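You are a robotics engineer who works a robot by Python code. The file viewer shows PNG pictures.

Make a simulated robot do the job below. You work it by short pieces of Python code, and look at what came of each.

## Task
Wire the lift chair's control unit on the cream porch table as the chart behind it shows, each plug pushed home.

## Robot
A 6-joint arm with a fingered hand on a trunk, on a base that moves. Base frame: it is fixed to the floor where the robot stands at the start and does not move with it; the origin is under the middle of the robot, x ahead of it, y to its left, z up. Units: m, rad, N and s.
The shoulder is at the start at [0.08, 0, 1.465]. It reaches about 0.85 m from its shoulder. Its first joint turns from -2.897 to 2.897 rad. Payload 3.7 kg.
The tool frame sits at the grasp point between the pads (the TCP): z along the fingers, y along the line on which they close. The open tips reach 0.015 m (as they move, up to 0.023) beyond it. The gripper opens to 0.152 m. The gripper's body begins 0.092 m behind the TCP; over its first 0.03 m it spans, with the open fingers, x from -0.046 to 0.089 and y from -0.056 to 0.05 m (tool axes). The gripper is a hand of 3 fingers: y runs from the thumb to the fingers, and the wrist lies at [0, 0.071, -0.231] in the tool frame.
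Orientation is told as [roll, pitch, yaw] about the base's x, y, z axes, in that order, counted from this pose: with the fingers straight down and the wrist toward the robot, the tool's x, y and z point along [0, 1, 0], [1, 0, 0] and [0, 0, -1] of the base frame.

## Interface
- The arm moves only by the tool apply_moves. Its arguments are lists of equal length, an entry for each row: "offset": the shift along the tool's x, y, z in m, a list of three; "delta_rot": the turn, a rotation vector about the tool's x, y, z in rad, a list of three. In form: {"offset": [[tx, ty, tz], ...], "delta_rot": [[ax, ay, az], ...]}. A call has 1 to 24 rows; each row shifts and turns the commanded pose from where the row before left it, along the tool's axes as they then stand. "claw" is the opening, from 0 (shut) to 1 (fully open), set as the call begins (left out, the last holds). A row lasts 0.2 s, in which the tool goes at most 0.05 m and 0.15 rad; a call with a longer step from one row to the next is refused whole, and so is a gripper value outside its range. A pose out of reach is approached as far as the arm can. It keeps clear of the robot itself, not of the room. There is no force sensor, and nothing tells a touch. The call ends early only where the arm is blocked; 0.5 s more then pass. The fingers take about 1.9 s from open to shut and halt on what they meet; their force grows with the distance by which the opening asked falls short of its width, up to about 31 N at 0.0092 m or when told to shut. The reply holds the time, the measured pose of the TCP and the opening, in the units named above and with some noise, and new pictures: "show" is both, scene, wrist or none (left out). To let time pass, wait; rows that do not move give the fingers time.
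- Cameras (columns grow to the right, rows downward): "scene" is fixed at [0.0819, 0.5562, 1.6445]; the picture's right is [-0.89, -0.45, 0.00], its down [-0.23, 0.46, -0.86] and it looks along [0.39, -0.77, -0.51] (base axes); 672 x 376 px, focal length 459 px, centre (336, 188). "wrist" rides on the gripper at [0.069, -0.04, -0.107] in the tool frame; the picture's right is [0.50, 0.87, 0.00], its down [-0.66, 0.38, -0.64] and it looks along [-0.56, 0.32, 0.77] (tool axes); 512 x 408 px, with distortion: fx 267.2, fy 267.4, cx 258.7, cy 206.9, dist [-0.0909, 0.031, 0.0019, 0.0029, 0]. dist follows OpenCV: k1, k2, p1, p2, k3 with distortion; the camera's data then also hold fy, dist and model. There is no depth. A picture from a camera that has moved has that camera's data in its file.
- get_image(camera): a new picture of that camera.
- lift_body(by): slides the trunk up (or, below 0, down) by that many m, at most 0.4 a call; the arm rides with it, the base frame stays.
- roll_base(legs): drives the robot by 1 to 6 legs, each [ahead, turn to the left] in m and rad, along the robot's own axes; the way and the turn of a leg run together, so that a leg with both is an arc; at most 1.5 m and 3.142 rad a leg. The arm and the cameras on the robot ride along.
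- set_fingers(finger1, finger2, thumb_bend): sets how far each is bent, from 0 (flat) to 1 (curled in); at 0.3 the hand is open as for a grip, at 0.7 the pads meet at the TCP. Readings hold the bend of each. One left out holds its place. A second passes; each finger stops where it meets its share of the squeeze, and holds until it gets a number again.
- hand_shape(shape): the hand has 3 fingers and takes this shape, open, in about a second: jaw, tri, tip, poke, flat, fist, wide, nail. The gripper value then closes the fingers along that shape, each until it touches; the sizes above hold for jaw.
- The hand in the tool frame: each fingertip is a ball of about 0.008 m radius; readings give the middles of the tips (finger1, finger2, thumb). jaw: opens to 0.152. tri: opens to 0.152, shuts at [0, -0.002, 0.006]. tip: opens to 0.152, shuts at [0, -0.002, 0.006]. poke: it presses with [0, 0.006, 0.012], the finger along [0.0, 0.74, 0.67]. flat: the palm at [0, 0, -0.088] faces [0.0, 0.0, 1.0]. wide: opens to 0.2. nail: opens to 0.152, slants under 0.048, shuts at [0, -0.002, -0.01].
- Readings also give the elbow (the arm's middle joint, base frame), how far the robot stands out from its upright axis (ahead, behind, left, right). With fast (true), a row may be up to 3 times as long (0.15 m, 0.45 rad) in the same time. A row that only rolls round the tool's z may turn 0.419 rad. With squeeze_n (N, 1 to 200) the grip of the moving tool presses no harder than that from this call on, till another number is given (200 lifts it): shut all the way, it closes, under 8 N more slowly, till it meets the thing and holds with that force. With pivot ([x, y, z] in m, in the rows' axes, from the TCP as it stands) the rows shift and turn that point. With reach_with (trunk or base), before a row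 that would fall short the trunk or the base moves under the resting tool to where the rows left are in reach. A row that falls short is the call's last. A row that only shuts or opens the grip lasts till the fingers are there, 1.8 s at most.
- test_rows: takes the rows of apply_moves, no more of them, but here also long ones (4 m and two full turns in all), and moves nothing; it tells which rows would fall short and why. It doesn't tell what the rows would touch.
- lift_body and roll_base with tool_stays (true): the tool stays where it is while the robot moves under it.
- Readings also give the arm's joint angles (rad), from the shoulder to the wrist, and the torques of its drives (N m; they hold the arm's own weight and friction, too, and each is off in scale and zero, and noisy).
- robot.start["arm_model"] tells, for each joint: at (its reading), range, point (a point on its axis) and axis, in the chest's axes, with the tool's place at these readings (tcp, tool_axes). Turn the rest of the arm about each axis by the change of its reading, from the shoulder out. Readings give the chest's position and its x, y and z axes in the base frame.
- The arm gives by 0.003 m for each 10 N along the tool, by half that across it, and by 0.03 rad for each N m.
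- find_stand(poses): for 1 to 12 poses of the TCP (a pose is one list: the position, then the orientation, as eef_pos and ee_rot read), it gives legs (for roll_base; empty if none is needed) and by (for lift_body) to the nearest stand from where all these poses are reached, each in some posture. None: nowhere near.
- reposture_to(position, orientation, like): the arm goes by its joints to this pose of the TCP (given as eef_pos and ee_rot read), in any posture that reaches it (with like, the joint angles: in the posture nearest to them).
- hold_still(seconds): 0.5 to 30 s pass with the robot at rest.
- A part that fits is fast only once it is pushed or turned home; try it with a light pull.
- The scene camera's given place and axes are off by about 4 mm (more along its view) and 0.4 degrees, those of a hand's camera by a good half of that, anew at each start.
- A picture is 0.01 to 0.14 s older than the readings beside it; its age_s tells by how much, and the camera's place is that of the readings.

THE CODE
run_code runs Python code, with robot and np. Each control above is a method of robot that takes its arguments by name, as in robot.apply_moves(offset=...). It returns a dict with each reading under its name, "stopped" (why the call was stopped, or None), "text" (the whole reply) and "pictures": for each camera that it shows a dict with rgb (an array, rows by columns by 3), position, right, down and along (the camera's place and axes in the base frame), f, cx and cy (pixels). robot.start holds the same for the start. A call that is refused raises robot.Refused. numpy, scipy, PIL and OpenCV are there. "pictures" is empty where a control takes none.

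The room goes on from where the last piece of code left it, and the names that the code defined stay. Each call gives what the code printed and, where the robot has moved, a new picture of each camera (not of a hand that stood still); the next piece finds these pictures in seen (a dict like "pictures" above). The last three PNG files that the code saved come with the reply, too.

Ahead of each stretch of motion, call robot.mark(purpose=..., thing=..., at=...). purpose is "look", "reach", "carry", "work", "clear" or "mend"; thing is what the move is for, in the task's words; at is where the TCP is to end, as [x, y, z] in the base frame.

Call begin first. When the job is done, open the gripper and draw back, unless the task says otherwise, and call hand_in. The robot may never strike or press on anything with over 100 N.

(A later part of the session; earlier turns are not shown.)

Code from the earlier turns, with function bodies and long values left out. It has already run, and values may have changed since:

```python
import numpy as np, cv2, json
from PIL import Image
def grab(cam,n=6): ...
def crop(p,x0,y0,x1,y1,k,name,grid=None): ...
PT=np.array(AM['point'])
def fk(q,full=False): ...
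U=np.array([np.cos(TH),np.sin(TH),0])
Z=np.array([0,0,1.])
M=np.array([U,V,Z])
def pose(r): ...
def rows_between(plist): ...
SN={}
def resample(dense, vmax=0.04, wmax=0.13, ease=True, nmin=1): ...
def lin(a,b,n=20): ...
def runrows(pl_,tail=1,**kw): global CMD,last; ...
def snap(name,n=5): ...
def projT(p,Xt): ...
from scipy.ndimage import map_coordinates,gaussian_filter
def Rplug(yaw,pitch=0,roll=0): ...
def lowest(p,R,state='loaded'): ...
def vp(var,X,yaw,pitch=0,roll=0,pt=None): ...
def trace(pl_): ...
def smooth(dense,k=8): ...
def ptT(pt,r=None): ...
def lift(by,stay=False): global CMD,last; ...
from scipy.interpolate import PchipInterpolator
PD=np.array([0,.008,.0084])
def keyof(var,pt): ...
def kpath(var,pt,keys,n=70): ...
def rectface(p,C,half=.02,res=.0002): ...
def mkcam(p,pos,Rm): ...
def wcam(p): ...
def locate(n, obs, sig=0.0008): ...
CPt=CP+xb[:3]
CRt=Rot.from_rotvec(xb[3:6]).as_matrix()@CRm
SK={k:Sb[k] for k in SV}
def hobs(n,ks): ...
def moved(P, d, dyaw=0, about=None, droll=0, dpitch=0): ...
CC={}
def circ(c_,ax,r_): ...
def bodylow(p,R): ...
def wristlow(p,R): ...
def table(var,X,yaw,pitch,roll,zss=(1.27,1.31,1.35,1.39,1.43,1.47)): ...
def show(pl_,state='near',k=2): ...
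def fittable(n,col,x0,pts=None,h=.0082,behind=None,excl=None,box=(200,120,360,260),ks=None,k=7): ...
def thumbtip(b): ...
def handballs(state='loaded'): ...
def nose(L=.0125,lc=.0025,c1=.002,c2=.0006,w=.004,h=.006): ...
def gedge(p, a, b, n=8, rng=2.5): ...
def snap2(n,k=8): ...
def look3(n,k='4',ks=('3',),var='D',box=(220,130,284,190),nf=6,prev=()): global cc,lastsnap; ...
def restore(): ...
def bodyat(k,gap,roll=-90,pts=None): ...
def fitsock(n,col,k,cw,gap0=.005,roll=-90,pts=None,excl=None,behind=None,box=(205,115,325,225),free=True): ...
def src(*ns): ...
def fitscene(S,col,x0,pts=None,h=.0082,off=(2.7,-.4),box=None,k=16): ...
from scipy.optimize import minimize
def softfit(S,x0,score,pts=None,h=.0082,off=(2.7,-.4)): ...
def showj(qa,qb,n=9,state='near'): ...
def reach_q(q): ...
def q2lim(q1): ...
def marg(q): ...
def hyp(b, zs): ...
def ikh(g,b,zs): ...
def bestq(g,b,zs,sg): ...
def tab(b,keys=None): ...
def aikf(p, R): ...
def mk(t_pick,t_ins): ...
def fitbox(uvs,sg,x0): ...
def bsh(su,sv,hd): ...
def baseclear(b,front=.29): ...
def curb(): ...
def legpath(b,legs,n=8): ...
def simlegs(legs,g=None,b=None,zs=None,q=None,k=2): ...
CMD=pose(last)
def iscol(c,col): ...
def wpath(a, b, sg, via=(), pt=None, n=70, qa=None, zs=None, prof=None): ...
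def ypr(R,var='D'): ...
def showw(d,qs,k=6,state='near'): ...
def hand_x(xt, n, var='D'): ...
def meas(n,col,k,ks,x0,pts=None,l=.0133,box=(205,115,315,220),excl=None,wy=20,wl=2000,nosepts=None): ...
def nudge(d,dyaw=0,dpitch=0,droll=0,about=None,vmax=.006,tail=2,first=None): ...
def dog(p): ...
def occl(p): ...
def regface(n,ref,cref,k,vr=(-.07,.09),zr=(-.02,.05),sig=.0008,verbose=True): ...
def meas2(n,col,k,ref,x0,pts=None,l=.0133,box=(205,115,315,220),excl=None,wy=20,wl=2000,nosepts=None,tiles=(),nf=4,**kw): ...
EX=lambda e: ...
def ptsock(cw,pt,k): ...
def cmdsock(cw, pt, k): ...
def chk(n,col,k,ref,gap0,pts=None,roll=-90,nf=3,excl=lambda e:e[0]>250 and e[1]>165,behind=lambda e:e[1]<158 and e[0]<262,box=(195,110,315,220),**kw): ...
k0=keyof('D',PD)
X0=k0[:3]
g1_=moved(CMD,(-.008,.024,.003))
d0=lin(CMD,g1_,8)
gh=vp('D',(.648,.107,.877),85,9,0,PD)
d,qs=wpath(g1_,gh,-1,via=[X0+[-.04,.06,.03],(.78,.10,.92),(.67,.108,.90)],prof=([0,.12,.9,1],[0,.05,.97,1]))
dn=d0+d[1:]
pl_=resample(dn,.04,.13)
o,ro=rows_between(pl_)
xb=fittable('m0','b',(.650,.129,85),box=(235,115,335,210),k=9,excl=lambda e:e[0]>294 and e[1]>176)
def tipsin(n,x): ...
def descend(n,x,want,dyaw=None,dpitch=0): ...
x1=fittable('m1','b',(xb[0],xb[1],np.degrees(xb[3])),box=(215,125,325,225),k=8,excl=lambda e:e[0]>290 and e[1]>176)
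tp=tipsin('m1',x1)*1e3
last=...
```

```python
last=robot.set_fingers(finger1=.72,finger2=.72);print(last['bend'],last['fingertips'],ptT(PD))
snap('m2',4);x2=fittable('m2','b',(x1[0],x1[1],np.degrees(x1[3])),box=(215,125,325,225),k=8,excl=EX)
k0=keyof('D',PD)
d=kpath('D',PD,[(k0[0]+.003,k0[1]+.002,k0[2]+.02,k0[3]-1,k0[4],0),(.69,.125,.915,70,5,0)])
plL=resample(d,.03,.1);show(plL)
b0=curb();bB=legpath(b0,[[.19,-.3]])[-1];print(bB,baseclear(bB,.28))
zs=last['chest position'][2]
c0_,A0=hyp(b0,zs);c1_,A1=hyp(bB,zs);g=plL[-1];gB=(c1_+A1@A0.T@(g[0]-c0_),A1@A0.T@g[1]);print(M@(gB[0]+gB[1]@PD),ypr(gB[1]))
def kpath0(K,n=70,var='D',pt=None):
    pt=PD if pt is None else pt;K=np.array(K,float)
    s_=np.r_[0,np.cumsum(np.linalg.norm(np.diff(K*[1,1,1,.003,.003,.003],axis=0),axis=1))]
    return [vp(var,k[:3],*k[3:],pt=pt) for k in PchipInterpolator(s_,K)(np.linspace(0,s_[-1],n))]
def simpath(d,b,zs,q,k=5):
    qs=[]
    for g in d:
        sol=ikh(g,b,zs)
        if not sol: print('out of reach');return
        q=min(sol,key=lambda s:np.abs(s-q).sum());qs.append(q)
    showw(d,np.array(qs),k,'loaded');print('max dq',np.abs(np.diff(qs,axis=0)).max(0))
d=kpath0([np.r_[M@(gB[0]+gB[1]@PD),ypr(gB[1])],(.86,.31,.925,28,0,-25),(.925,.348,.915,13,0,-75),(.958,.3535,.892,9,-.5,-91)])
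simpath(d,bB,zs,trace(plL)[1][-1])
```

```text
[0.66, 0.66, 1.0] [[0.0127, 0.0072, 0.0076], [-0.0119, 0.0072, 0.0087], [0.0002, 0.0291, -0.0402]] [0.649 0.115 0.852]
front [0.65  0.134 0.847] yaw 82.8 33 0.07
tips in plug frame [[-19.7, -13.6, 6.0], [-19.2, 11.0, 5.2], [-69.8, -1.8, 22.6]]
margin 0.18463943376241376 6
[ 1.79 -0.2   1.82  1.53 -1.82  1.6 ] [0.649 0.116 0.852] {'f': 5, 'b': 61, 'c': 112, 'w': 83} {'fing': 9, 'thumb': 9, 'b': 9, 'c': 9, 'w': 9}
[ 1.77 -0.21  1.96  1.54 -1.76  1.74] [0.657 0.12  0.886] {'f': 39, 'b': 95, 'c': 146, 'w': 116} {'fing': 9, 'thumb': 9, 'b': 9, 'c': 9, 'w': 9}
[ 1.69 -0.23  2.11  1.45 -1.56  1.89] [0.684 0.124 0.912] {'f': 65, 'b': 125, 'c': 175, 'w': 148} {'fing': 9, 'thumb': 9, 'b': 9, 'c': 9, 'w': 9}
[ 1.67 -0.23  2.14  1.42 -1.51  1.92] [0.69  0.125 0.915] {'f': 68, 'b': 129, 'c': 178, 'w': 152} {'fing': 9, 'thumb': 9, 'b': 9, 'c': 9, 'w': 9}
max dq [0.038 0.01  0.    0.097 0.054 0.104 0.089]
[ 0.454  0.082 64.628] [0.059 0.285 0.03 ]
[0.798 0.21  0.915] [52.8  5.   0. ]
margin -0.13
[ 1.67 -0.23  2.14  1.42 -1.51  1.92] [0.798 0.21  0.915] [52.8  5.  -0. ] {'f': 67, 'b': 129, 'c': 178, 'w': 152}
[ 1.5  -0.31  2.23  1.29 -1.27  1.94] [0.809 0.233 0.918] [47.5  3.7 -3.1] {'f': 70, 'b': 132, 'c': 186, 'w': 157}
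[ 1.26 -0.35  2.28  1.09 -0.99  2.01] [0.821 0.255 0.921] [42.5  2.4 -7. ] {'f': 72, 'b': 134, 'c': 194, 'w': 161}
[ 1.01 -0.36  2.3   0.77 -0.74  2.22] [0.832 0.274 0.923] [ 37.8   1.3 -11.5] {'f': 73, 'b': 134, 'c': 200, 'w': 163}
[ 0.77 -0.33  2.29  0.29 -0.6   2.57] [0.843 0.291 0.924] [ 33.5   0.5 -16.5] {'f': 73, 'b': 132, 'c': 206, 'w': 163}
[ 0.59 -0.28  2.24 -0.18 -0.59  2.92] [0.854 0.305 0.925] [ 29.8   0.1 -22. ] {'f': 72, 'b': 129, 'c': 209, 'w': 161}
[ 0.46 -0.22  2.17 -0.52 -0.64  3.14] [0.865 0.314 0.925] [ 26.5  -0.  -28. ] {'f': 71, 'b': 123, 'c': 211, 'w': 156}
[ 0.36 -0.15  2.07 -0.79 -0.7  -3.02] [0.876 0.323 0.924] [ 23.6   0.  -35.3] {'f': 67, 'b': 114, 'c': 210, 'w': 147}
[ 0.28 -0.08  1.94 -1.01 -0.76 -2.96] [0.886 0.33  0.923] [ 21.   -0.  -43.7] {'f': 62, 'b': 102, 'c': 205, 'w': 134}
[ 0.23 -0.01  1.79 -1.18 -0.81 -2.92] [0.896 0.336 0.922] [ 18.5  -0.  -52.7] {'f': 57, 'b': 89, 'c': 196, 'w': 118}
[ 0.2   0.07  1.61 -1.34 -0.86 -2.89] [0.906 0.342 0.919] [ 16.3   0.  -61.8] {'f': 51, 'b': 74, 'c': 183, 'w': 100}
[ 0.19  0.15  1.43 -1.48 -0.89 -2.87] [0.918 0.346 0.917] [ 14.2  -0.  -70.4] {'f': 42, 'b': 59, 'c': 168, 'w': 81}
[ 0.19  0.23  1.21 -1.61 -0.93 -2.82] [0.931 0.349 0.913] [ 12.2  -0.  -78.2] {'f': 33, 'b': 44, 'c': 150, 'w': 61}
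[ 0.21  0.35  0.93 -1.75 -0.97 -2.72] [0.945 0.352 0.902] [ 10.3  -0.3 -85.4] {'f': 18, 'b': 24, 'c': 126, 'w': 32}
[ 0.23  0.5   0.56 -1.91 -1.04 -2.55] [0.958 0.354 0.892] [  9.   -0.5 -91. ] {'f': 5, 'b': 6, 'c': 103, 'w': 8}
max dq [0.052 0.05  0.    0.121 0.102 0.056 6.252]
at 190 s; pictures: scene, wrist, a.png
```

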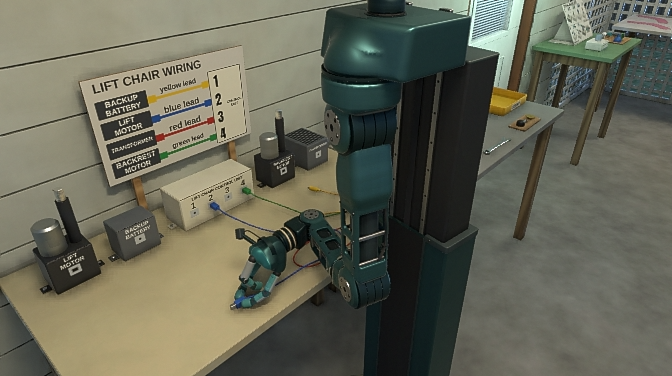

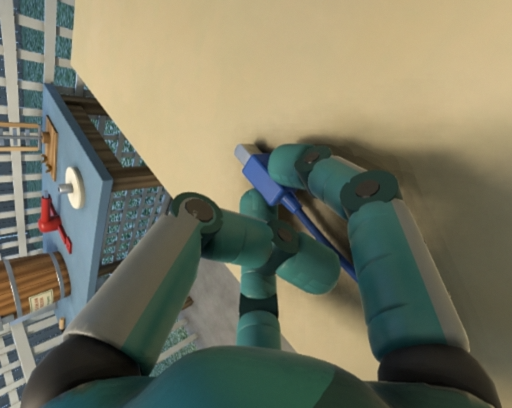

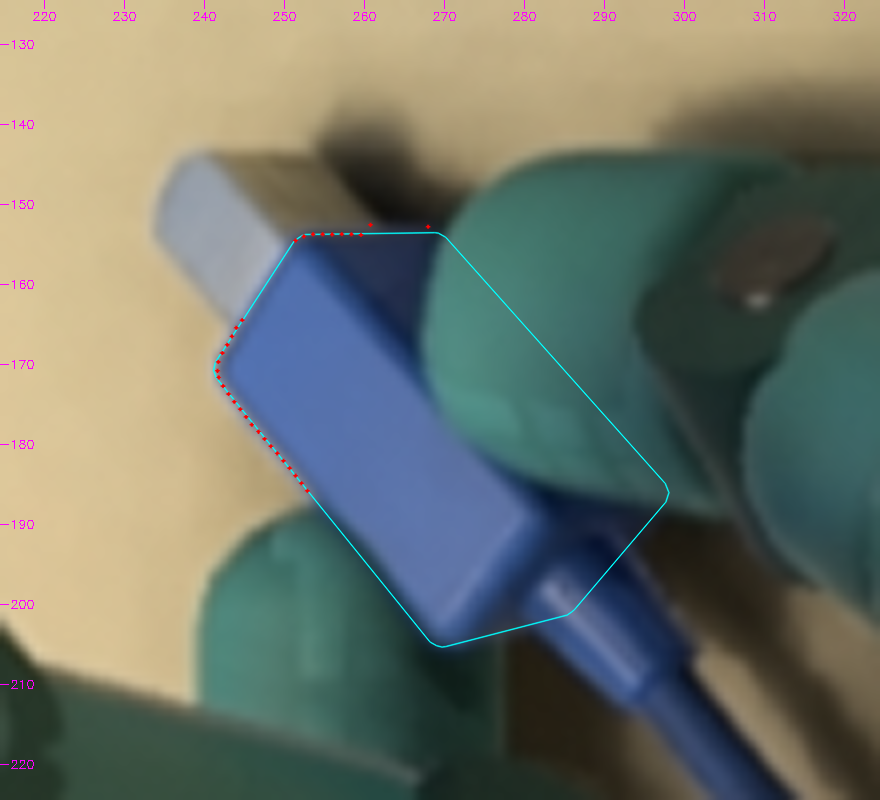

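```python
gl=[vp('D',(u_,.3494+.003,.8893),9.5,-.5,-91,PD) for u_ in(.957,.97,.985)]
for L,tn in((.19,0),(.2,0),(.21,0),(.2,.05),(.2,-.1),(.21,-.1),(.22,-.1)):
    bb=legpath(b0,[[L,tn]])[-1]
    print(L,tn,np.round(bb,3),baseclear(bb,.28))
    for zs in(1.25,1.27,1.29,1.31):
        o=[bestq(g,bb,zs,1) for g in gl]
        if o[-1][1] is None: continue
        cc_,A_=hyp(bb,zs);pts=fk(o[0][1],True)[2];print('   ',zs,[round(x[0],2) for x in o],np.round(o[0][1],2),'elbow',np.round(M@(cc_+A_@pts[3]),3),'q5pt',np.round(M@(cc_+A_@pts[4]),3))
print(np.round(PT,3),last['elbow'],M@np.array(last['elbow']))
```

```text
0.19 0 [ 0.427  0.089 81.816] [0.049 0.361 0.027]
    1.25 [np.float64(0.13), np.float64(0.15), np.float64(0.17)] [0.65 0.41 0.   1.06 1.48 0.83 0.12] elbow [0.557 0.287 0.951] q5pt [0.613 0.343 0.907]
    1.27 [np.float64(0.12), np.float64(0.13), np.float64(0.14)] [0.65 0.43 0.   0.94 1.4  0.84 0.24] elbow [0.562 0.291 0.975] q5pt [0.615 0.345 0.924]
    1.29 [np.float64(0.09), np.float64(0.1), np.float64(0.1)] [0.65 0.47 0.   0.79 1.3  0.87 0.39] elbow [0.569 0.299 1.001] q5pt [0.618 0.348 0.942]
0.2 0 [ 0.428  0.099 81.816] [0.039 0.371 0.026]
    1.25 [np.float64(0.15), np.float64(0.16), np.float64(0.18)] [0.66 0.38 0.   1.11 1.5  0.81 0.09] elbow [0.553 0.288 0.946] q5pt [0.611 0.344 0.904]
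    1.27 [np.float64(0.13), np.float64(0.15), np.float64(0.17)] [0.66 0.4  0.   1.   1.41 0.83 0.22] elbow [0.558 0.293 0.969] q5pt [0.613 0.346 0.92 ]
    1.29 [np.float64(0.11), np.float64(0.12), np.float64(0.13)] [0.66 0.43 0.   0.86 1.32 0.85 0.35] elbow [0.565 0.299 0.994] q5pt [0.616 0.349 0.938]
    1.31 [np.float64(0.08), np.float64(0.07), np.float64(-0.0)] [0.66 0.48 0.   0.68 1.22 0.88 0.51] elbow [0.576 0.31  1.024] q5pt [0.621 0.354 0.959]
0.21 0 [ 0.429  0.109 81.816] [0.029 0.381 0.024]
    1.25 [np.float64(0.16), np.float64(0.18), np.float64(0.2)] [0.67 0.35 0.   1.15 1.51 0.8  0.07] elbow [0.55  0.291 0.941] q5pt [0.609 0.346 0.901]
    1.27 [np.float64(0.15), np.float64(0.17), np.float64(0.19)] [0.67 0.37 0.   1.05 1.43 0.81 0.19] elbow [0.554 0.294 0.964] q5pt [0.61  0.347 0.916]
    1.29 [np.float64(0.13), np.float64(0.15), np.float64(0.15)] [0.67 0.4  0.   0.92 1.33 0.83 0.33] elbow [0.56  0.3   0.989] q5pt [0.613 0.35  0.934]
    1.31 [np.float64(0.1), np.float64(0.1), np.float64(0.09)] [0.67 0.44 0.   0.76 1.24 0.86 0.48] elbow [0.57  0.309 1.016] q5pt [0.618 0.354 0.953]
0.2 0.05 [ 0.423  0.1   84.681] [0.033 0.385 0.026]
    1.25 [np.float64(0.16), np.float64(0.18), np.float64(0.2)] [0.73 0.4  0.   1.07 1.48 0.8  0.11] elbow [0.551 0.292 0.949] q5pt [0.609 0.347 0.906]
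    1.27 [np.float64(0.15), np.float64(0.16), np.float64(0.17)] [0.73 0.42 0.   0.96 1.39 0.81 0.24] elbow [0.556 0.297 0.973] q5pt [0.611 0.348 0.923]
    1.29 [np.float64(0.12), np.float64(0.13), np.float64(0.13)] [0.73 0.46 0.   0.81 1.3  0.84 0.39] elbow [0.563 0.304 0.999] q5pt [0.614 0.352 0.941]
0.2 -0.1 [ 0.438  0.097 76.087] [0.047 0.342 0.025]
    1.25 [np.float64(0.11), np.float64(0.13), np.float64(0.15)] [0.52 0.34 0.   1.17 1.52 0.85 0.06] elbow [0.559 0.281 0.94 ] q5pt [0.615 0.34  0.9  ]
    1.27 [np.float64(0.1), np.float64(0.12), np.float64(0.14)] [0.52 0.36 0.   1.06 1.44 0.86 0.18] elbow [0.563 0.285 0.963] q5pt [0.617 0.341 0.915]
    1.29 [np.float64(0.09), np.float64(0.1), np.float64(0.11)] [0.52 0.39 0.   0.94 1.36 0.87 0.3 ] elbow [0.569 0.291 0.987] q5pt [0.619 0.343 0.932]
    1.31 [np.float64(0.06), np.float64(0.07), np.float64(0.07)] [0.52 0.43 0.   0.78 1.27 0.9  0.45] elbow [0.577 0.3   1.014] q5pt [0.623 0.348 0.952]
0.21 -0.1 [ 0.44   0.107 76.087] [0.037 0.352 0.023]
    1.25 [np.float64(0.13), np.float64(0.15), np.float64(0.17)] [0.54 0.31 0.   1.21 1.53 0.83 0.04] elbow [0.556 0.283 0.936] q5pt [0.613 0.341 0.897]
    1.27 [np.float64(0.12), np.float64(0.14), np.float64(0.16)] [0.54 0.33 0.   1.11 1.46 0.84 0.16] elbow [0.559 0.286 0.958] q5pt [0.614 0.342 0.912]
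    1.29 [np.float64(0.1), np.float64(0.12), np.float64(0.14)] [0.54 0.35 0.   0.99 1.38 0.86 0.28] elbow [0.565 0.292 0.982] q5pt [0.617 0.344 0.929]
    1.31 [np.float64(0.08), np.float64(0.09), np.float64(0.1)] [0.54 0.39 0.   0.85 1.29 0.88 0.42] elbow [0.573 0.3   1.007] q5pt [0.62  0.348 0.947]
0.22 -0.1 [ 0.442  0.117 76.087] [0.027 0.362 0.021]
    1.25 [np.float64(0.14), np.float64(0.16), np.float64(0.19)] [0.55 0.28 0.   1.26 1.55 0.82 0.02] elbow [0.553 0.285 0.932] q5pt [0.612 0.343 0.894]
    1.27 [np.float64(0.13), np.float64(0.15), np.float64(0.18)] [0.55 0.3  0.   1.16 1.47 0.83 0.14] elbow [0.556 0.288 0.954] q5pt [0.612 0.344 0.909]
    1.29 [np.float64(0.12), np.float64(0.14), np.float64(0.16)] [0.55 0.32 0.   1.04 1.39 0.84 0.26] elbow [0.561 0.293 0.977] q5pt [0.614 0.346 0.925]
    1.31 [np.float64(0.1), np.float64(0.11), np.float64(0.12)] [0.55 0.35 0.   0.91 1.3  0.86 0.39] elbow [0.568 0.3   1.002] q5pt [0.618 0.349 0.943]
[[ 0.08   0.     0.098]
 [ 0.08   0.     0.   ]
 [ 0.072 -0.06  -0.082]
 [ 0.048 -0.229 -0.254]
 [ 0.036 -0.317 -0.236]
 [ 0.016 -0.464 -0.137]
 [-0.029 -0.464 -0.191]] [0.3643, -0.1066, 0.992] [ 0.38  -0.007  0.992]
at 190 s; pictures: none, as the robot has not moved
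```

```python
gs=vp('D',(.958,.3494+.004,.892),9.5,-.5,-91,PD)
robot.mark(purpose='carry',thing='blue lead plug to the lift motor socket',at=gs[0].tolist())
k0=keyof('D',PD)
d=kpath('D',PD,[(k0[0]+.004,k0[1]+.002,k0[2]+.02,k0[3]-1,k0[4],0),(.71,.12,.915,72,6,-3)])
plL=resample(d,.03,.1);print(trace(plL)[0])
runrows(plL,tail=0)
def drive(legs,stay=False):
    global last,CMD
    e0=pose(last);off_=(e0[1].T@(CMD[0]-e0[0]),e0[1].T@CMD[1])
    last=robot.roll_base(legs=legs,tool_stays=True) if stay else robot.roll_base(legs=legs)
    CMD=pose(last);print('t',last['t'],last['stopped'],np.round(curb(),3),baseclear(curb(),.28),last['joint angles'],keyof('D',PD))
print(last['bend'],last['fingertips'])
if last['bend'][0]<.675:
    drive([[.195,0]])
```

```text
0.18463943376241376
t 191.6 err mm(uvz) [ 0.6 -0.9  1.9] rot deg [ 0.07 -0.01 -0.02] q [1.684, -0.173, 0.0, 2.077, 1.45, -1.539, 1.857]
[0.66, 0.66, 1.0] [[0.014, 0.0079, 0.0096], [-0.0119, 0.0072, 0.0087], [0.0002, 0.0291, -0.0402]]
t 193.8 None [ 0.428  0.098 81.822] [0.04  0.37  0.026] [1.684, -0.173, 0.0, 2.077, 1.452, -1.539, 1.857] [ 0.739  0.316  0.916 71.946  6.243 -3.016]
at 194 s; pictures: scene, wrist
```

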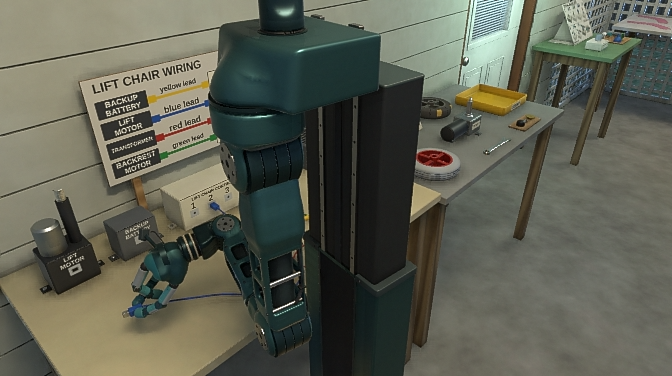

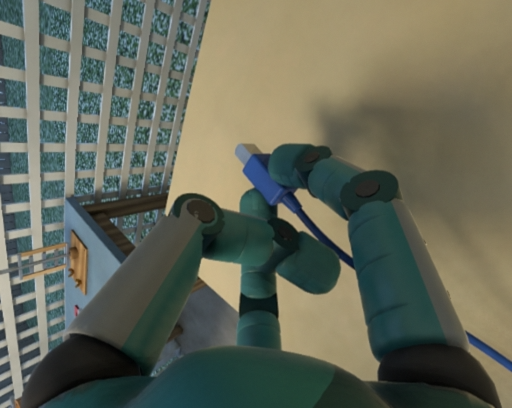

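```python
dz=.052
gs=vp('D',(.956,.3494+.004,.893+dz),9.5,-.5,-91,PD)
d,qs=wpath(CMD,gs,1,via=[(.82,.345,.935),(.90,.355,.948)],prof=([0,.9,1],[0,.96,1]));showw(d,qs,k=7,state='loaded')
pl_=resample(d,.035,.12);o,ro=rows_between(pl_);print(len(o),robot.test_rows(offset=o[:24],delta_rot=ro[:24])['text'][:300])
S=grab('scene',6);crop(S,20,170,260,376,5,'a.png',20)
```

```text
margin 0.12
[ 1.69 -0.17  2.08  1.45 -1.54  1.86] [0.739 0.316 0.916] [71.9  6.2 -3. ] {'f': 68, 'b': 127, 'c': 182, 'w': 151}
[ 1.57 -0.34  2.15  1.44 -1.16  1.6 ] [0.759 0.325 0.922] [ 60.3  10.6 -14.1] {'f': 71, 'b': 118, 'c': 193, 'w': 145}
[ 1.35 -0.4   2.15  1.43 -0.81  1.37] [0.78  0.334 0.927] [ 55.   12.2 -25.2] {'f': 71, 'b': 111, 'c': 201, 'w': 134}
[ 1.14 -0.4   2.1   1.42 -0.49  1.16] [0.801 0.341 0.931] [ 51.5  12.7 -36. ] {'f': 71, 'b': 103, 'c': 205, 'w': 123}
[ 0.95 -0.35  2.03  1.41 -0.21  0.97] [0.823 0.346 0.936] [ 47.6  12.6 -46.1] {'f': 71, 'b': 95, 'c': 205, 'w': 111}
[ 0.81 -0.27  1.92  1.4   0.05  0.8 ] [0.845 0.35  0.94 ] [ 42.7  12.3 -55.2] {'f': 69, 'b': 89, 'c': 202, 'w': 99}
[ 0.71 -0.16  1.79  1.4   0.27  0.65] [0.868 0.353 0.945] [ 36.6  11.6 -63.2] {'f': 68, 'b': 83, 'c': 198, 'w': 89}
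[ 0.66 -0.03  1.63  1.39  0.46  0.52] [0.891 0.355 0.948] [ 29.6  10.1 -70.3] {'f': 66, 'b': 78, 'c': 191, 'w': 80}
[0.64 0.11 1.42 1.38 0.62 0.41] [0.913 0.355 0.948] [ 22.1   7.5 -77.3] {'f': 64, 'b': 71, 'c': 182, 'w': 72}
[0.64 0.27 1.18 1.38 0.76 0.32] [0.936 0.355 0.947] [ 14.8   3.6 -84.7] {'f': 61, 'b': 65, 'c': 169, 'w': 65}
[0.65 0.41 0.94 1.38 0.84 0.27] [0.956 0.353 0.945] [  9.5  -0.5 -91. ] {'f': 58, 'b': 59, 'c': 156, 'w': 61}
19 every row is in reach
fingertips at the last pose, as now bent (base frame): [[1.017, 0.091, 0.958], [1.016, 0.092, 0.933], [0.972, 0.121, 0.945]]
at 194 s; pictures: scene, wrist, a.png
```

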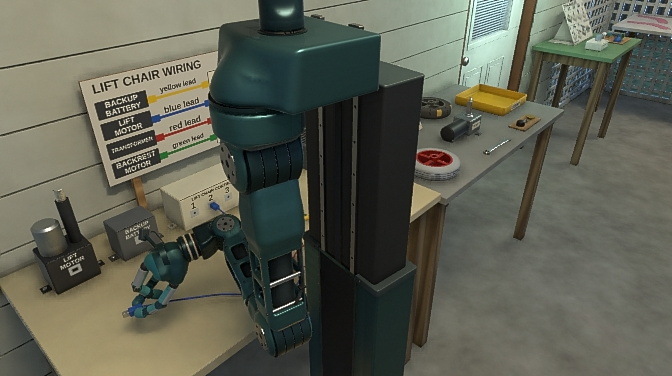

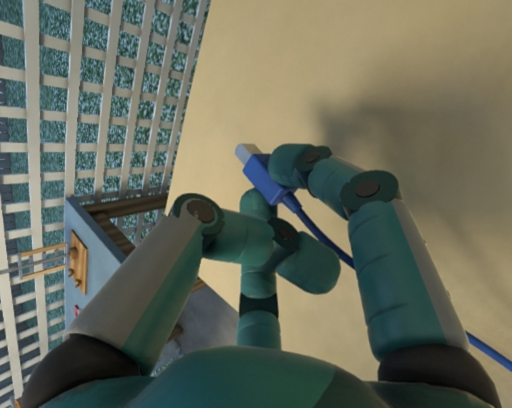

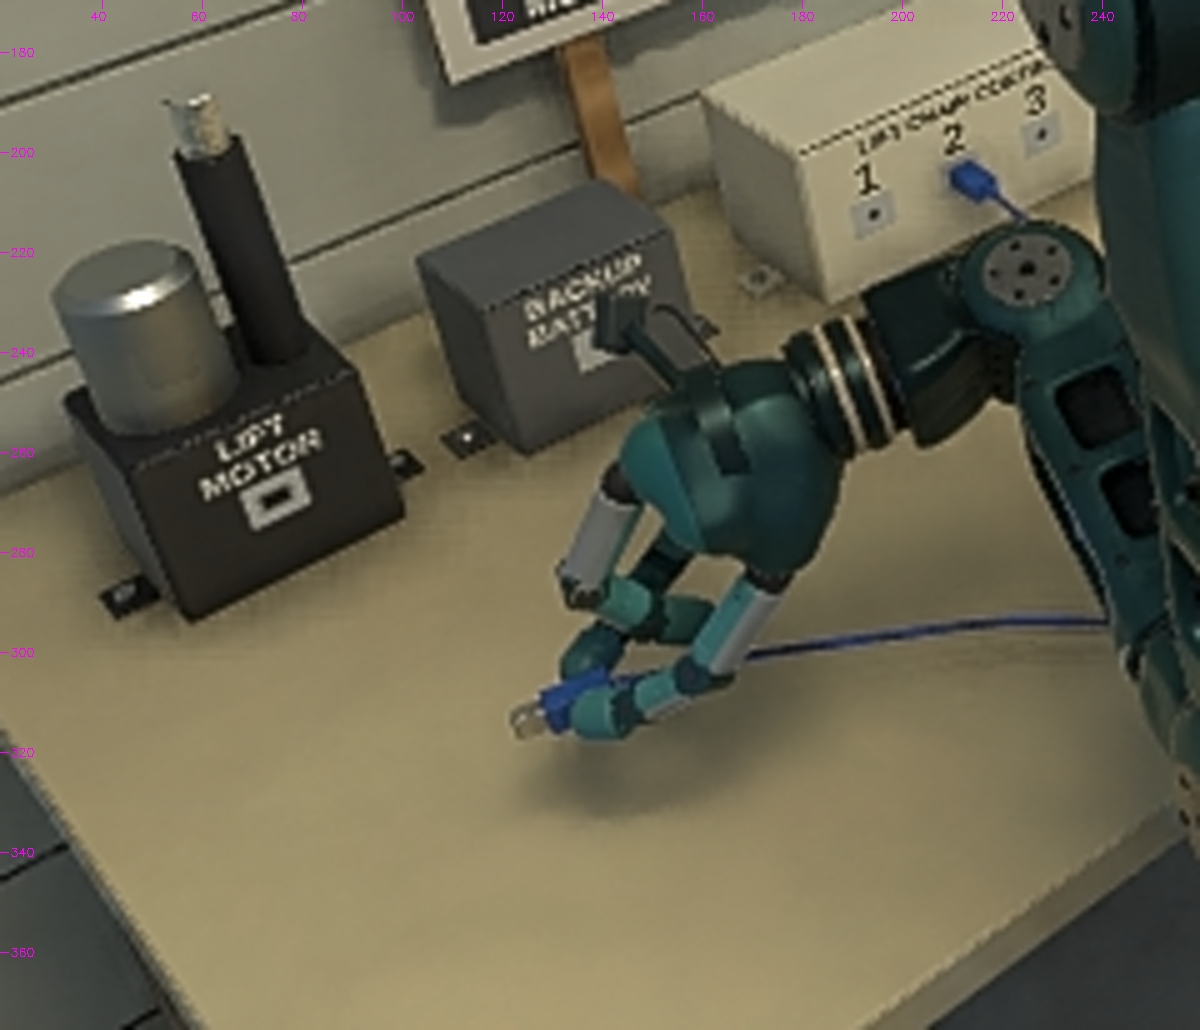

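```python
runrows(pl_,tail=0)
snap('m3',4)
print(lowest(*pose(last),'loaded'),wristlow(*pose(last)),bodylow(*pose(last)))
if not last['stopped'] and min(lowest(*pose(last),'loaded').values())>dz+.003:
    lift(-dz)
snap('m4',6);print(last['joint torques'],last['bend'])
crop(SN['m3'],150,60,350,260,5,'b.png',20);crop(SN['m4'],150,60,350,260,5,'c.png',20)
```

```text
t 198.1 err mm(uvz) [-0.2  2.   0.5] rot deg [ 0.11 -0.01 -0.07] q [0.651, 0.421, 0.0, 0.93, 1.377, 0.843, 0.276]
{'f': np.float64(0.05862361019699125), 'b': np.float64(0.05973132130956804), 'c': np.float64(0.15711235844306803), 'w': np.float64(0.0618376092496814)} (np.float64(68.2), array([0.65, 0.42, 0.  , 0.93, 1.38, 0.84, 0.27])) 59.6
trunk [-0.642, 0.198] [0.4383, -0.0176, 1.2837] None err [-0.4  1.8 -0.4]
[-0.51, 12.99, -1.87, 6.34, -1.26, 0.34, -0.13] [0.65, 0.66, 1.0]
at 199 s; pictures: scene, wrist, b.png, c.png
```

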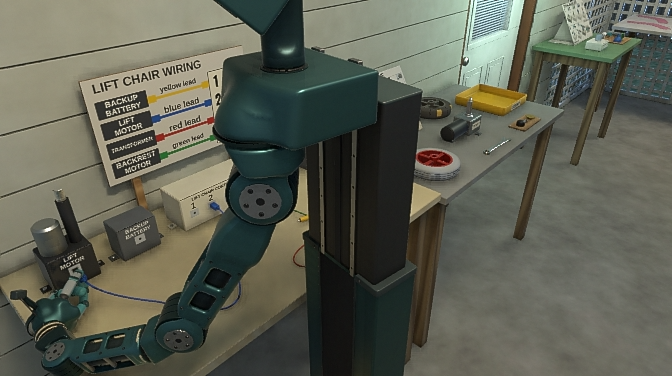

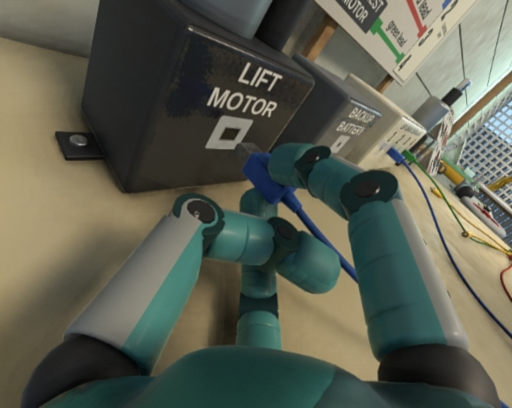

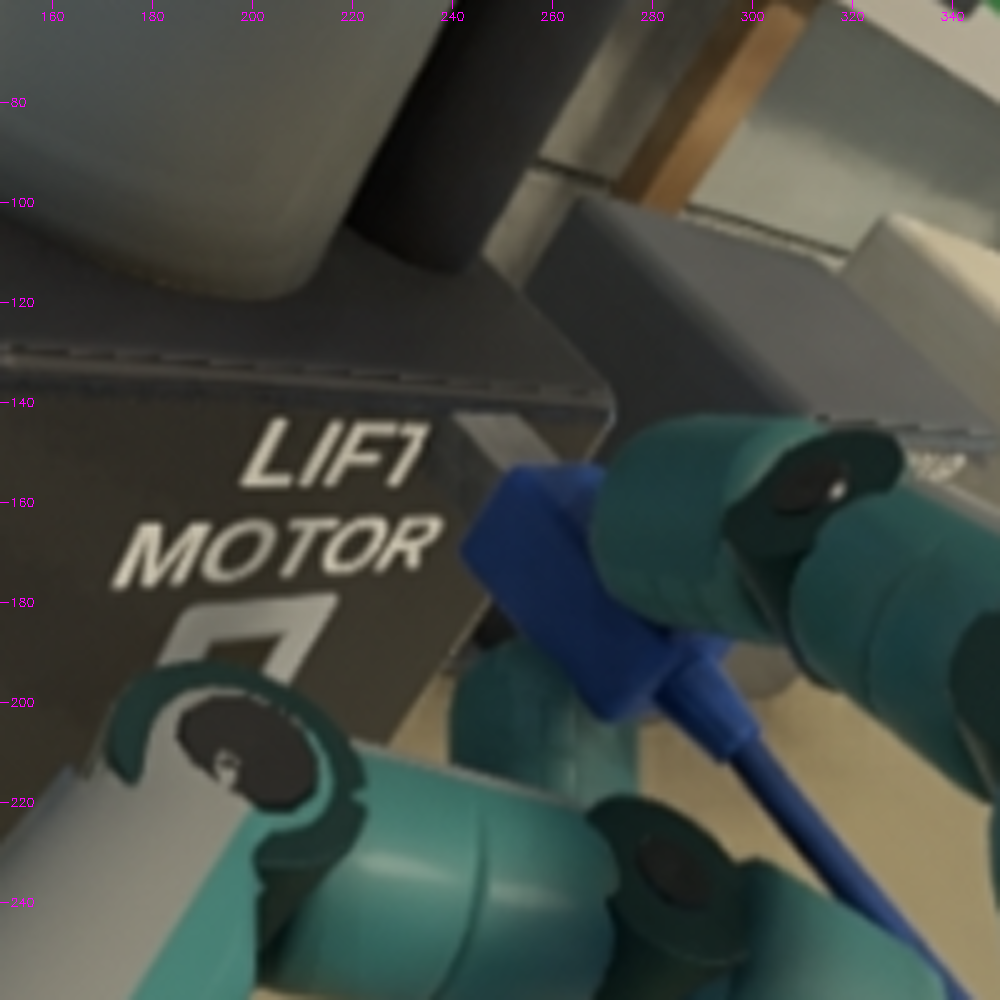

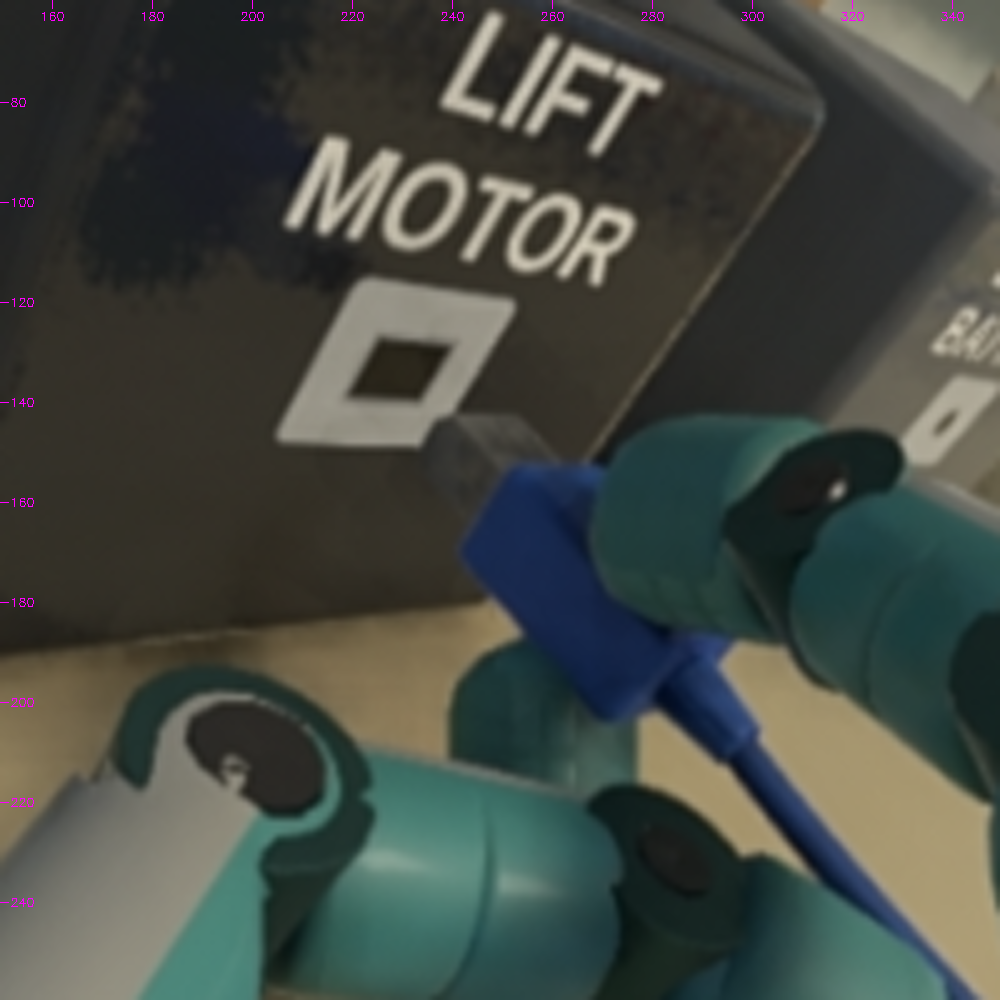

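```python
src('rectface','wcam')
def plateedges(cw,k,half=.02,res=.0001,gam=2.2,skip=None):
    im,Y,Zz=rectface(cw,SK[k],half,res);g=(im.astype(float).mean(2)/255)**gam;N=g.shape[0]//2
    def cross(prof,coord,c0,w=.0022):
        m=np.abs(coord-c0)<w;p_,c_=prof[m],coord[m];a,b=p_[:5].mean(),p_[-5:].mean();f=(p_-a)/(b-a);
        return c_[0]+(c_[-1]-c_[0])*(1-f.clip(0,1).mean())
    ys=Y[0];zs=Zz[:,0];rowp=lambda z0,z1:g[(zs>z0)&(zs<z1)].mean(0);colp=lambda y0,y1:g[:,(ys>y0)&(ys<y1)].mean(1)
    return im,ys,zs,rowp,colp,cross
cw4=locate('m4',hobs('m4',('LM',)))
ims=[]
for cw_,k in((CC['k3'],'2'),(cw4,'LM')):
    im,ys,zs_,rowp,colp,cross=plateedges(cw_,k);ims.append(np.clip(im*1.4,0,255).astype(np.uint8))
    for gam in(1,2.2):
        im,ys,zs_,rowp,colp,cross=plateedges(cw_,k,gam=gam)
        r=rowp(-.002,.003);c_=colp(-.002,.004)
        e=[cross(r,ys,.0066),cross(r,ys,-.0066),cross(c_,zs_,.00455),cross(c_,zs_,-.00455)]
        r=rowp(.0,.009);c_=colp(.002,.011)
        e2=[cross(r,ys,.0147),cross(r,ys,-.0147),cross(c_,zs_,.0125),cross(c_,zs_,-.0125)]
        print(k,gam,'hole',np.round(np.array(e)*1e3,2),'plate',np.round(np.array(e2)*1e3,2))
Image.fromarray(np.hstack(ims)).save('a.png')
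# stereo on the text
c3,c4=wcam(SN['m3']),wcam(SN['m4']);D3,D4=dog(SN['m3']),dog(SN['m4'])
vv,zz=np.meshgrid(np.arange(-.03,.032,.0005),np.arange(.015,.03,.0005))
for du in np.arange(-4,4.1,1)*1e-3:
    X=SK['LM']+np.c_[np.full(vv.size,du),vv.ravel(),zz.ravel()]
    a=map_coordinates(D3,projT(c3,X).T[::-1],order=1);b=map_coordinates(D4,projT(c4,X).T[::-1],order=1);print(round(du*1e3,1),round(np.corrcoef(a,b)[0,1],3))
print(c3['position']-c4['position'],SN['m3']['r']['chest position'],SN['m4']['r']['chest position'])
```

```text
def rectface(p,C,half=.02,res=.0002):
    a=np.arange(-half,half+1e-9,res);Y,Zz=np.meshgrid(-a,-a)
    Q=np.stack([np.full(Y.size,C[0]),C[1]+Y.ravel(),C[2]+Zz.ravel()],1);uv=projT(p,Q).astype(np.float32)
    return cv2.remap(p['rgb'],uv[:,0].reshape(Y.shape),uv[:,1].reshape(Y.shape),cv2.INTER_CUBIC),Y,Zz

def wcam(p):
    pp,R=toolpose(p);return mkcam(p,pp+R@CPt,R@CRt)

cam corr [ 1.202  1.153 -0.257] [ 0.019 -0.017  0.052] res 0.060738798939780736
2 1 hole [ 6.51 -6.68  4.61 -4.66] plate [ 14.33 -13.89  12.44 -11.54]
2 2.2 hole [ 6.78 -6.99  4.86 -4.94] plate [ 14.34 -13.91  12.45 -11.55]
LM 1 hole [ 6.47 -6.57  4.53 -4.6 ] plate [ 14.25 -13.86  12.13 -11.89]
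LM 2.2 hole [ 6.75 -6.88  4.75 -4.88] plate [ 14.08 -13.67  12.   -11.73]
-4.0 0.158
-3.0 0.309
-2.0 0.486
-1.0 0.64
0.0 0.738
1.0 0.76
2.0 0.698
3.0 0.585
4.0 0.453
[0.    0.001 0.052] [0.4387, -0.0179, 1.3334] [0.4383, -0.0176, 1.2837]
at 199 s; pictures: a.png
```

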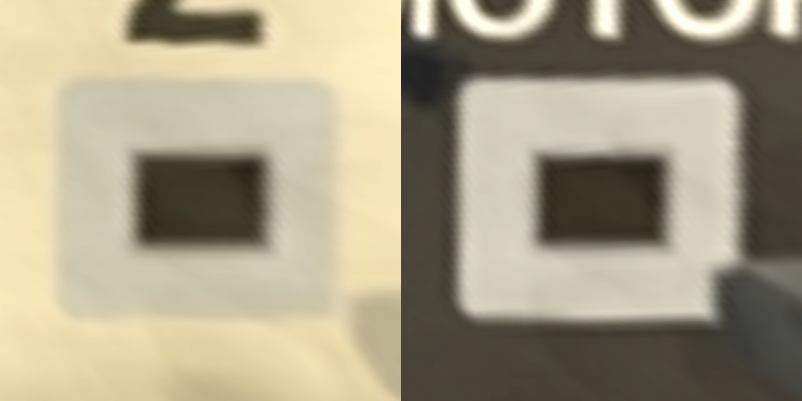

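```python
R4=np.array([c4['right'],c4['down'],c4['along']]).T
X0=SK['LM']+np.c_[0*vv.ravel(),vv.ravel(),zz.ravel()]
for dzb in(.0515,.052,.0525):
    c3b=mkcam(c4,c4['position']+Z*dzb,R4)
    def cor(du,sh=(0,0)):
        X=X0+[du,0,0];a=map_coordinates(D3,(projT(c3b,X)+sh).T[::-1],order=3);b=map_coordinates(D4,projT(c4,X).T[::-1],order=3);return np.corrcoef(a,b)[0,1]
    o=minimize(lambda y:-cor(y[0]*1e-3,(y[1],y[1]*.9)),[0.3,0.1],method='Nelder-Mead',options=dict(initial_simplex=[[0,0],[1,0],[0,.5]]));print(dzb,o.x,o.fun)
print(SN['m3']['r']['joint angles'],SN['m4']['r']['joint angles'],SN['m3']['r']['eef_pos'],SN['m4']['r']['eef_pos'])
xh0=hand_x(x2,'m2');print(xh0[:3]*1e3,np.degrees(xh0[3:]))
xh,GR,t,cw=meas('m4','b','LM',('LM',),xh0,excl=EX)
```

```text
0.0515 [-1.865 -0.186] -0.9495160401727494
0.052 [-0.894 -0.187] -0.9480991700610892
0.0525 [ 0.084 -0.188] -0.946629269994557
[0.651, 0.421, 0.0, 0.93, 1.377, 0.843, 0.276] [0.651, 0.424, 0.0, 0.911, 1.363, 0.845, 0.298] [1.0178, 0.1037, 0.9453] [1.0176, 0.1036, 0.8924]
[ 17.732   0.615 -19.404] [-0.791 -8.94  -0.135]
front [ 17.66   -0.47  -18.282] ypr [-0.21  -8.188  0.668] 65 cost 1.53 rel [-18.853   0.099   3.936]
cam corr [ 1.202  1.153 -0.257] [ 0.019 -0.017  0.052] res 0.060738798939780736
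front-sock [-28.073   2.88    2.996] tip-sock [-14.777   3.202   2.937] yaw,pitch,roll [  1.388  -0.252 -89.98 ]
at 199 s; pictures: a.png
```

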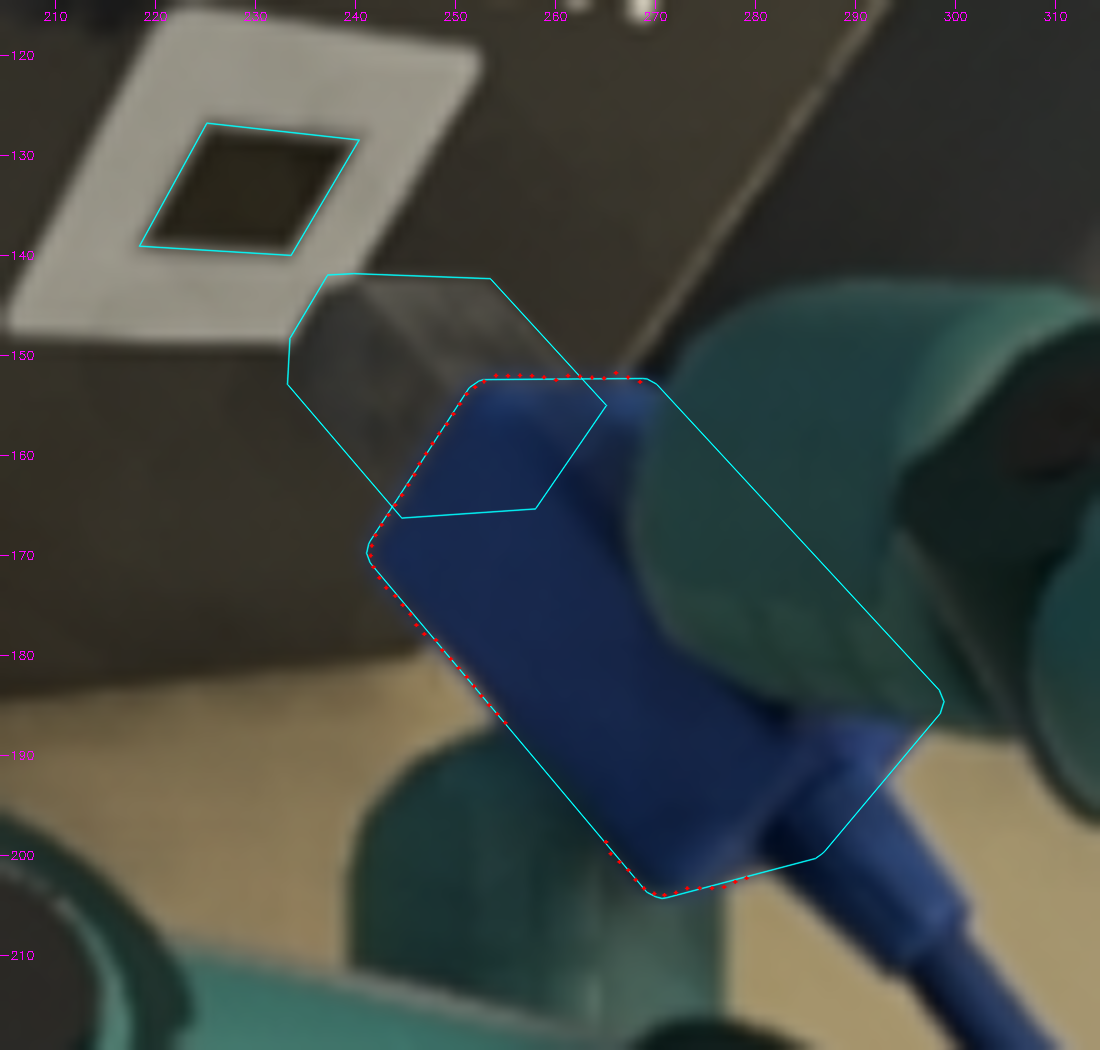

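```python
tipT=GR[0]+GR[1][:,0]*.0133
e=M@(pose(last)[0]-CMD[0])*1e3;print(e)
nudge([13.0,-2.9,-2.7],-.5,0,0,tipT,first=[7,-2.9,-2.7])
LMR=dict(vr=(-.035,.035),zr=(-.016,.045))
xh,GR,t,cw=meas2('m5','b','LM','m4',xh,excl=EX,**LMR)
```

```text
[-0.372  1.808 -0.389]
t 200.6 err mm(uvz) [-0.6  2.6 -1.3] rot deg [0.02 0.39 0.03] q [0.674, 0.473, 0.0, 0.822, 1.33, 0.838, 0.344]
front [ 17.765  -0.314 -18.438] ypr [ 0.103 -8.195 -0.089] 65 cost 2.22 rel [-18.979  -0.01    4.073]
reg corr [ 1.39   0.483 -0.316] [0.002 0.017 0.048] 3094 rms 0.86
front-sock [-14.901   0.604  -0.952] tip-sock [-1.604  0.804 -1.151] yaw,pitch,roll [  0.859  -0.855 -91.162]
[-0.51, 13.11, -1.9, 6.75, -1.14, 0.31, -0.21] [[0.0126, 0.0079, 0.0092], [-0.0119, 0.0072, 0.0087]]
at 201 s; pictures: scene, wrist, a.png, c.png
```

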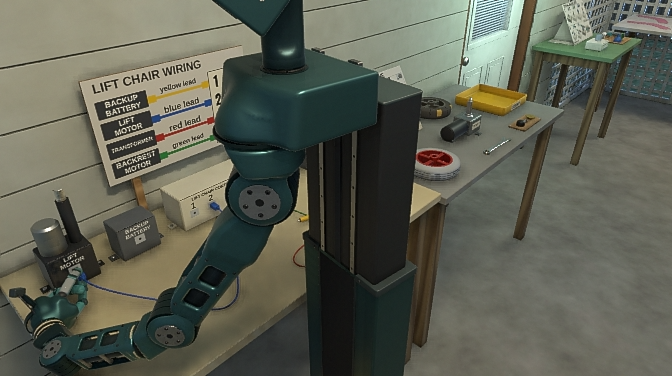

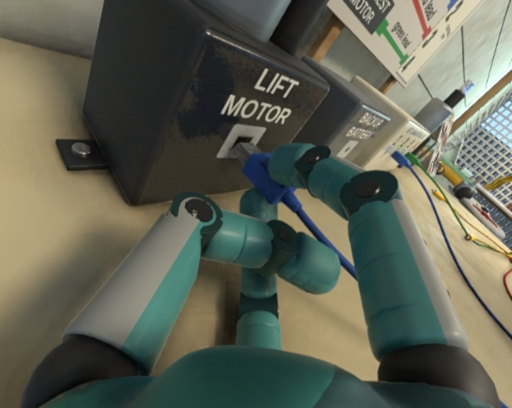

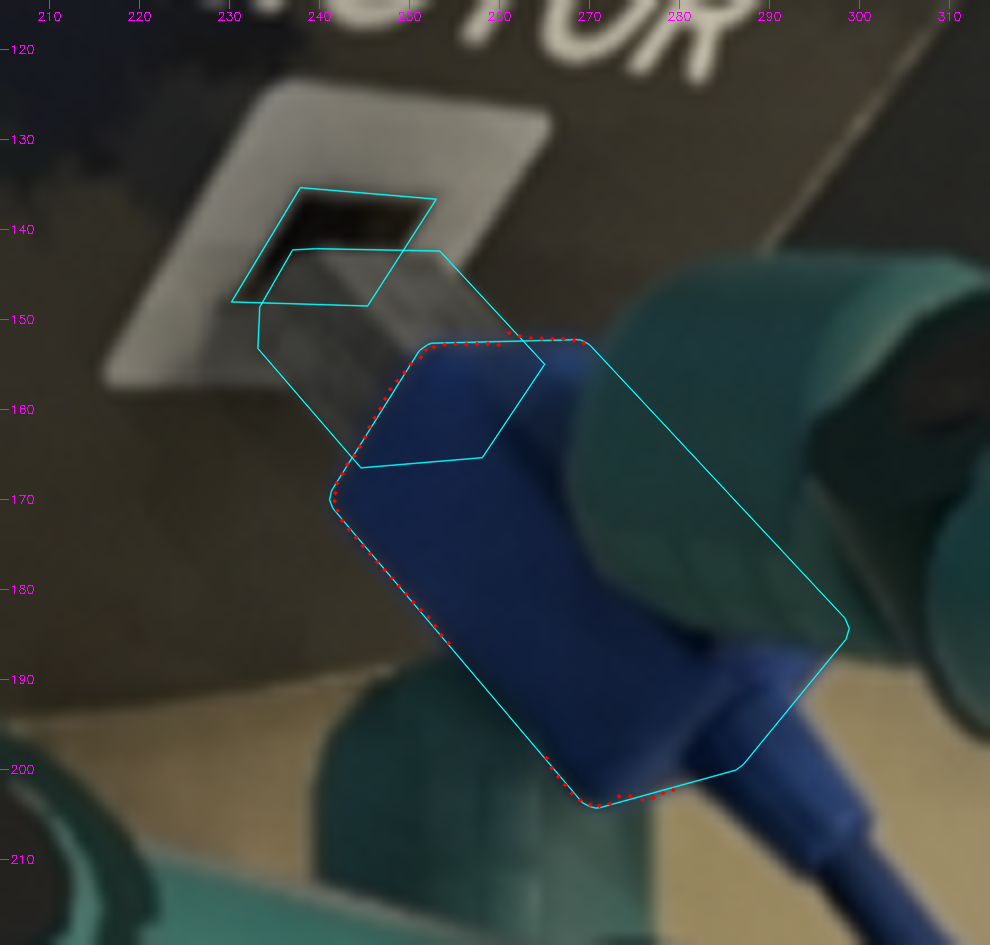

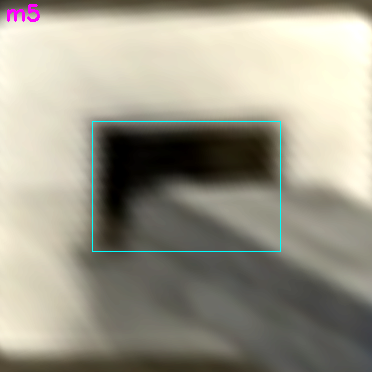

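```python
robot.mark(purpose='work',thing='blue lead plug into the lift motor socket',at=(CMD[0]+U*.012).tolist())
nudge([1.1,-.6,1.4],tail=2)
xh,GR,t,cw=meas2('m6','b','LM','m4',xh,excl=EX,tiles=('m5',),**LMR)
```

```text
t 201.4 err mm(uvz) [ 1.6  3.6 -0.7] rot deg [0.02 0.39 0.03] q [0.679, 0.471, 0.0, 0.833, 1.335, 0.833, 0.335]
front [ 17.761  -0.296 -18.452] ypr [ 0.048 -7.993  0.005] 66 cost 2.12 rel [-18.963  -0.038   4.155]
reg corr [ 0.278  0.134 -0.709] [ 0.013 -0.001  0.026] 2910 rms 0.87
front-sock [-13.524  -0.309   0.706] tip-sock [-0.228 -0.06   0.515] yaw,pitch,roll [  1.072  -0.819 -91.048]
[-0.6, 12.83, -1.92, 6.36, -1.19, 0.3, -0.16] [[0.0126, 0.0079, 0.0092], [-0.0119, 0.0072, 0.0087]]
at 201 s; pictures: scene, wrist, a.png, c.png
```

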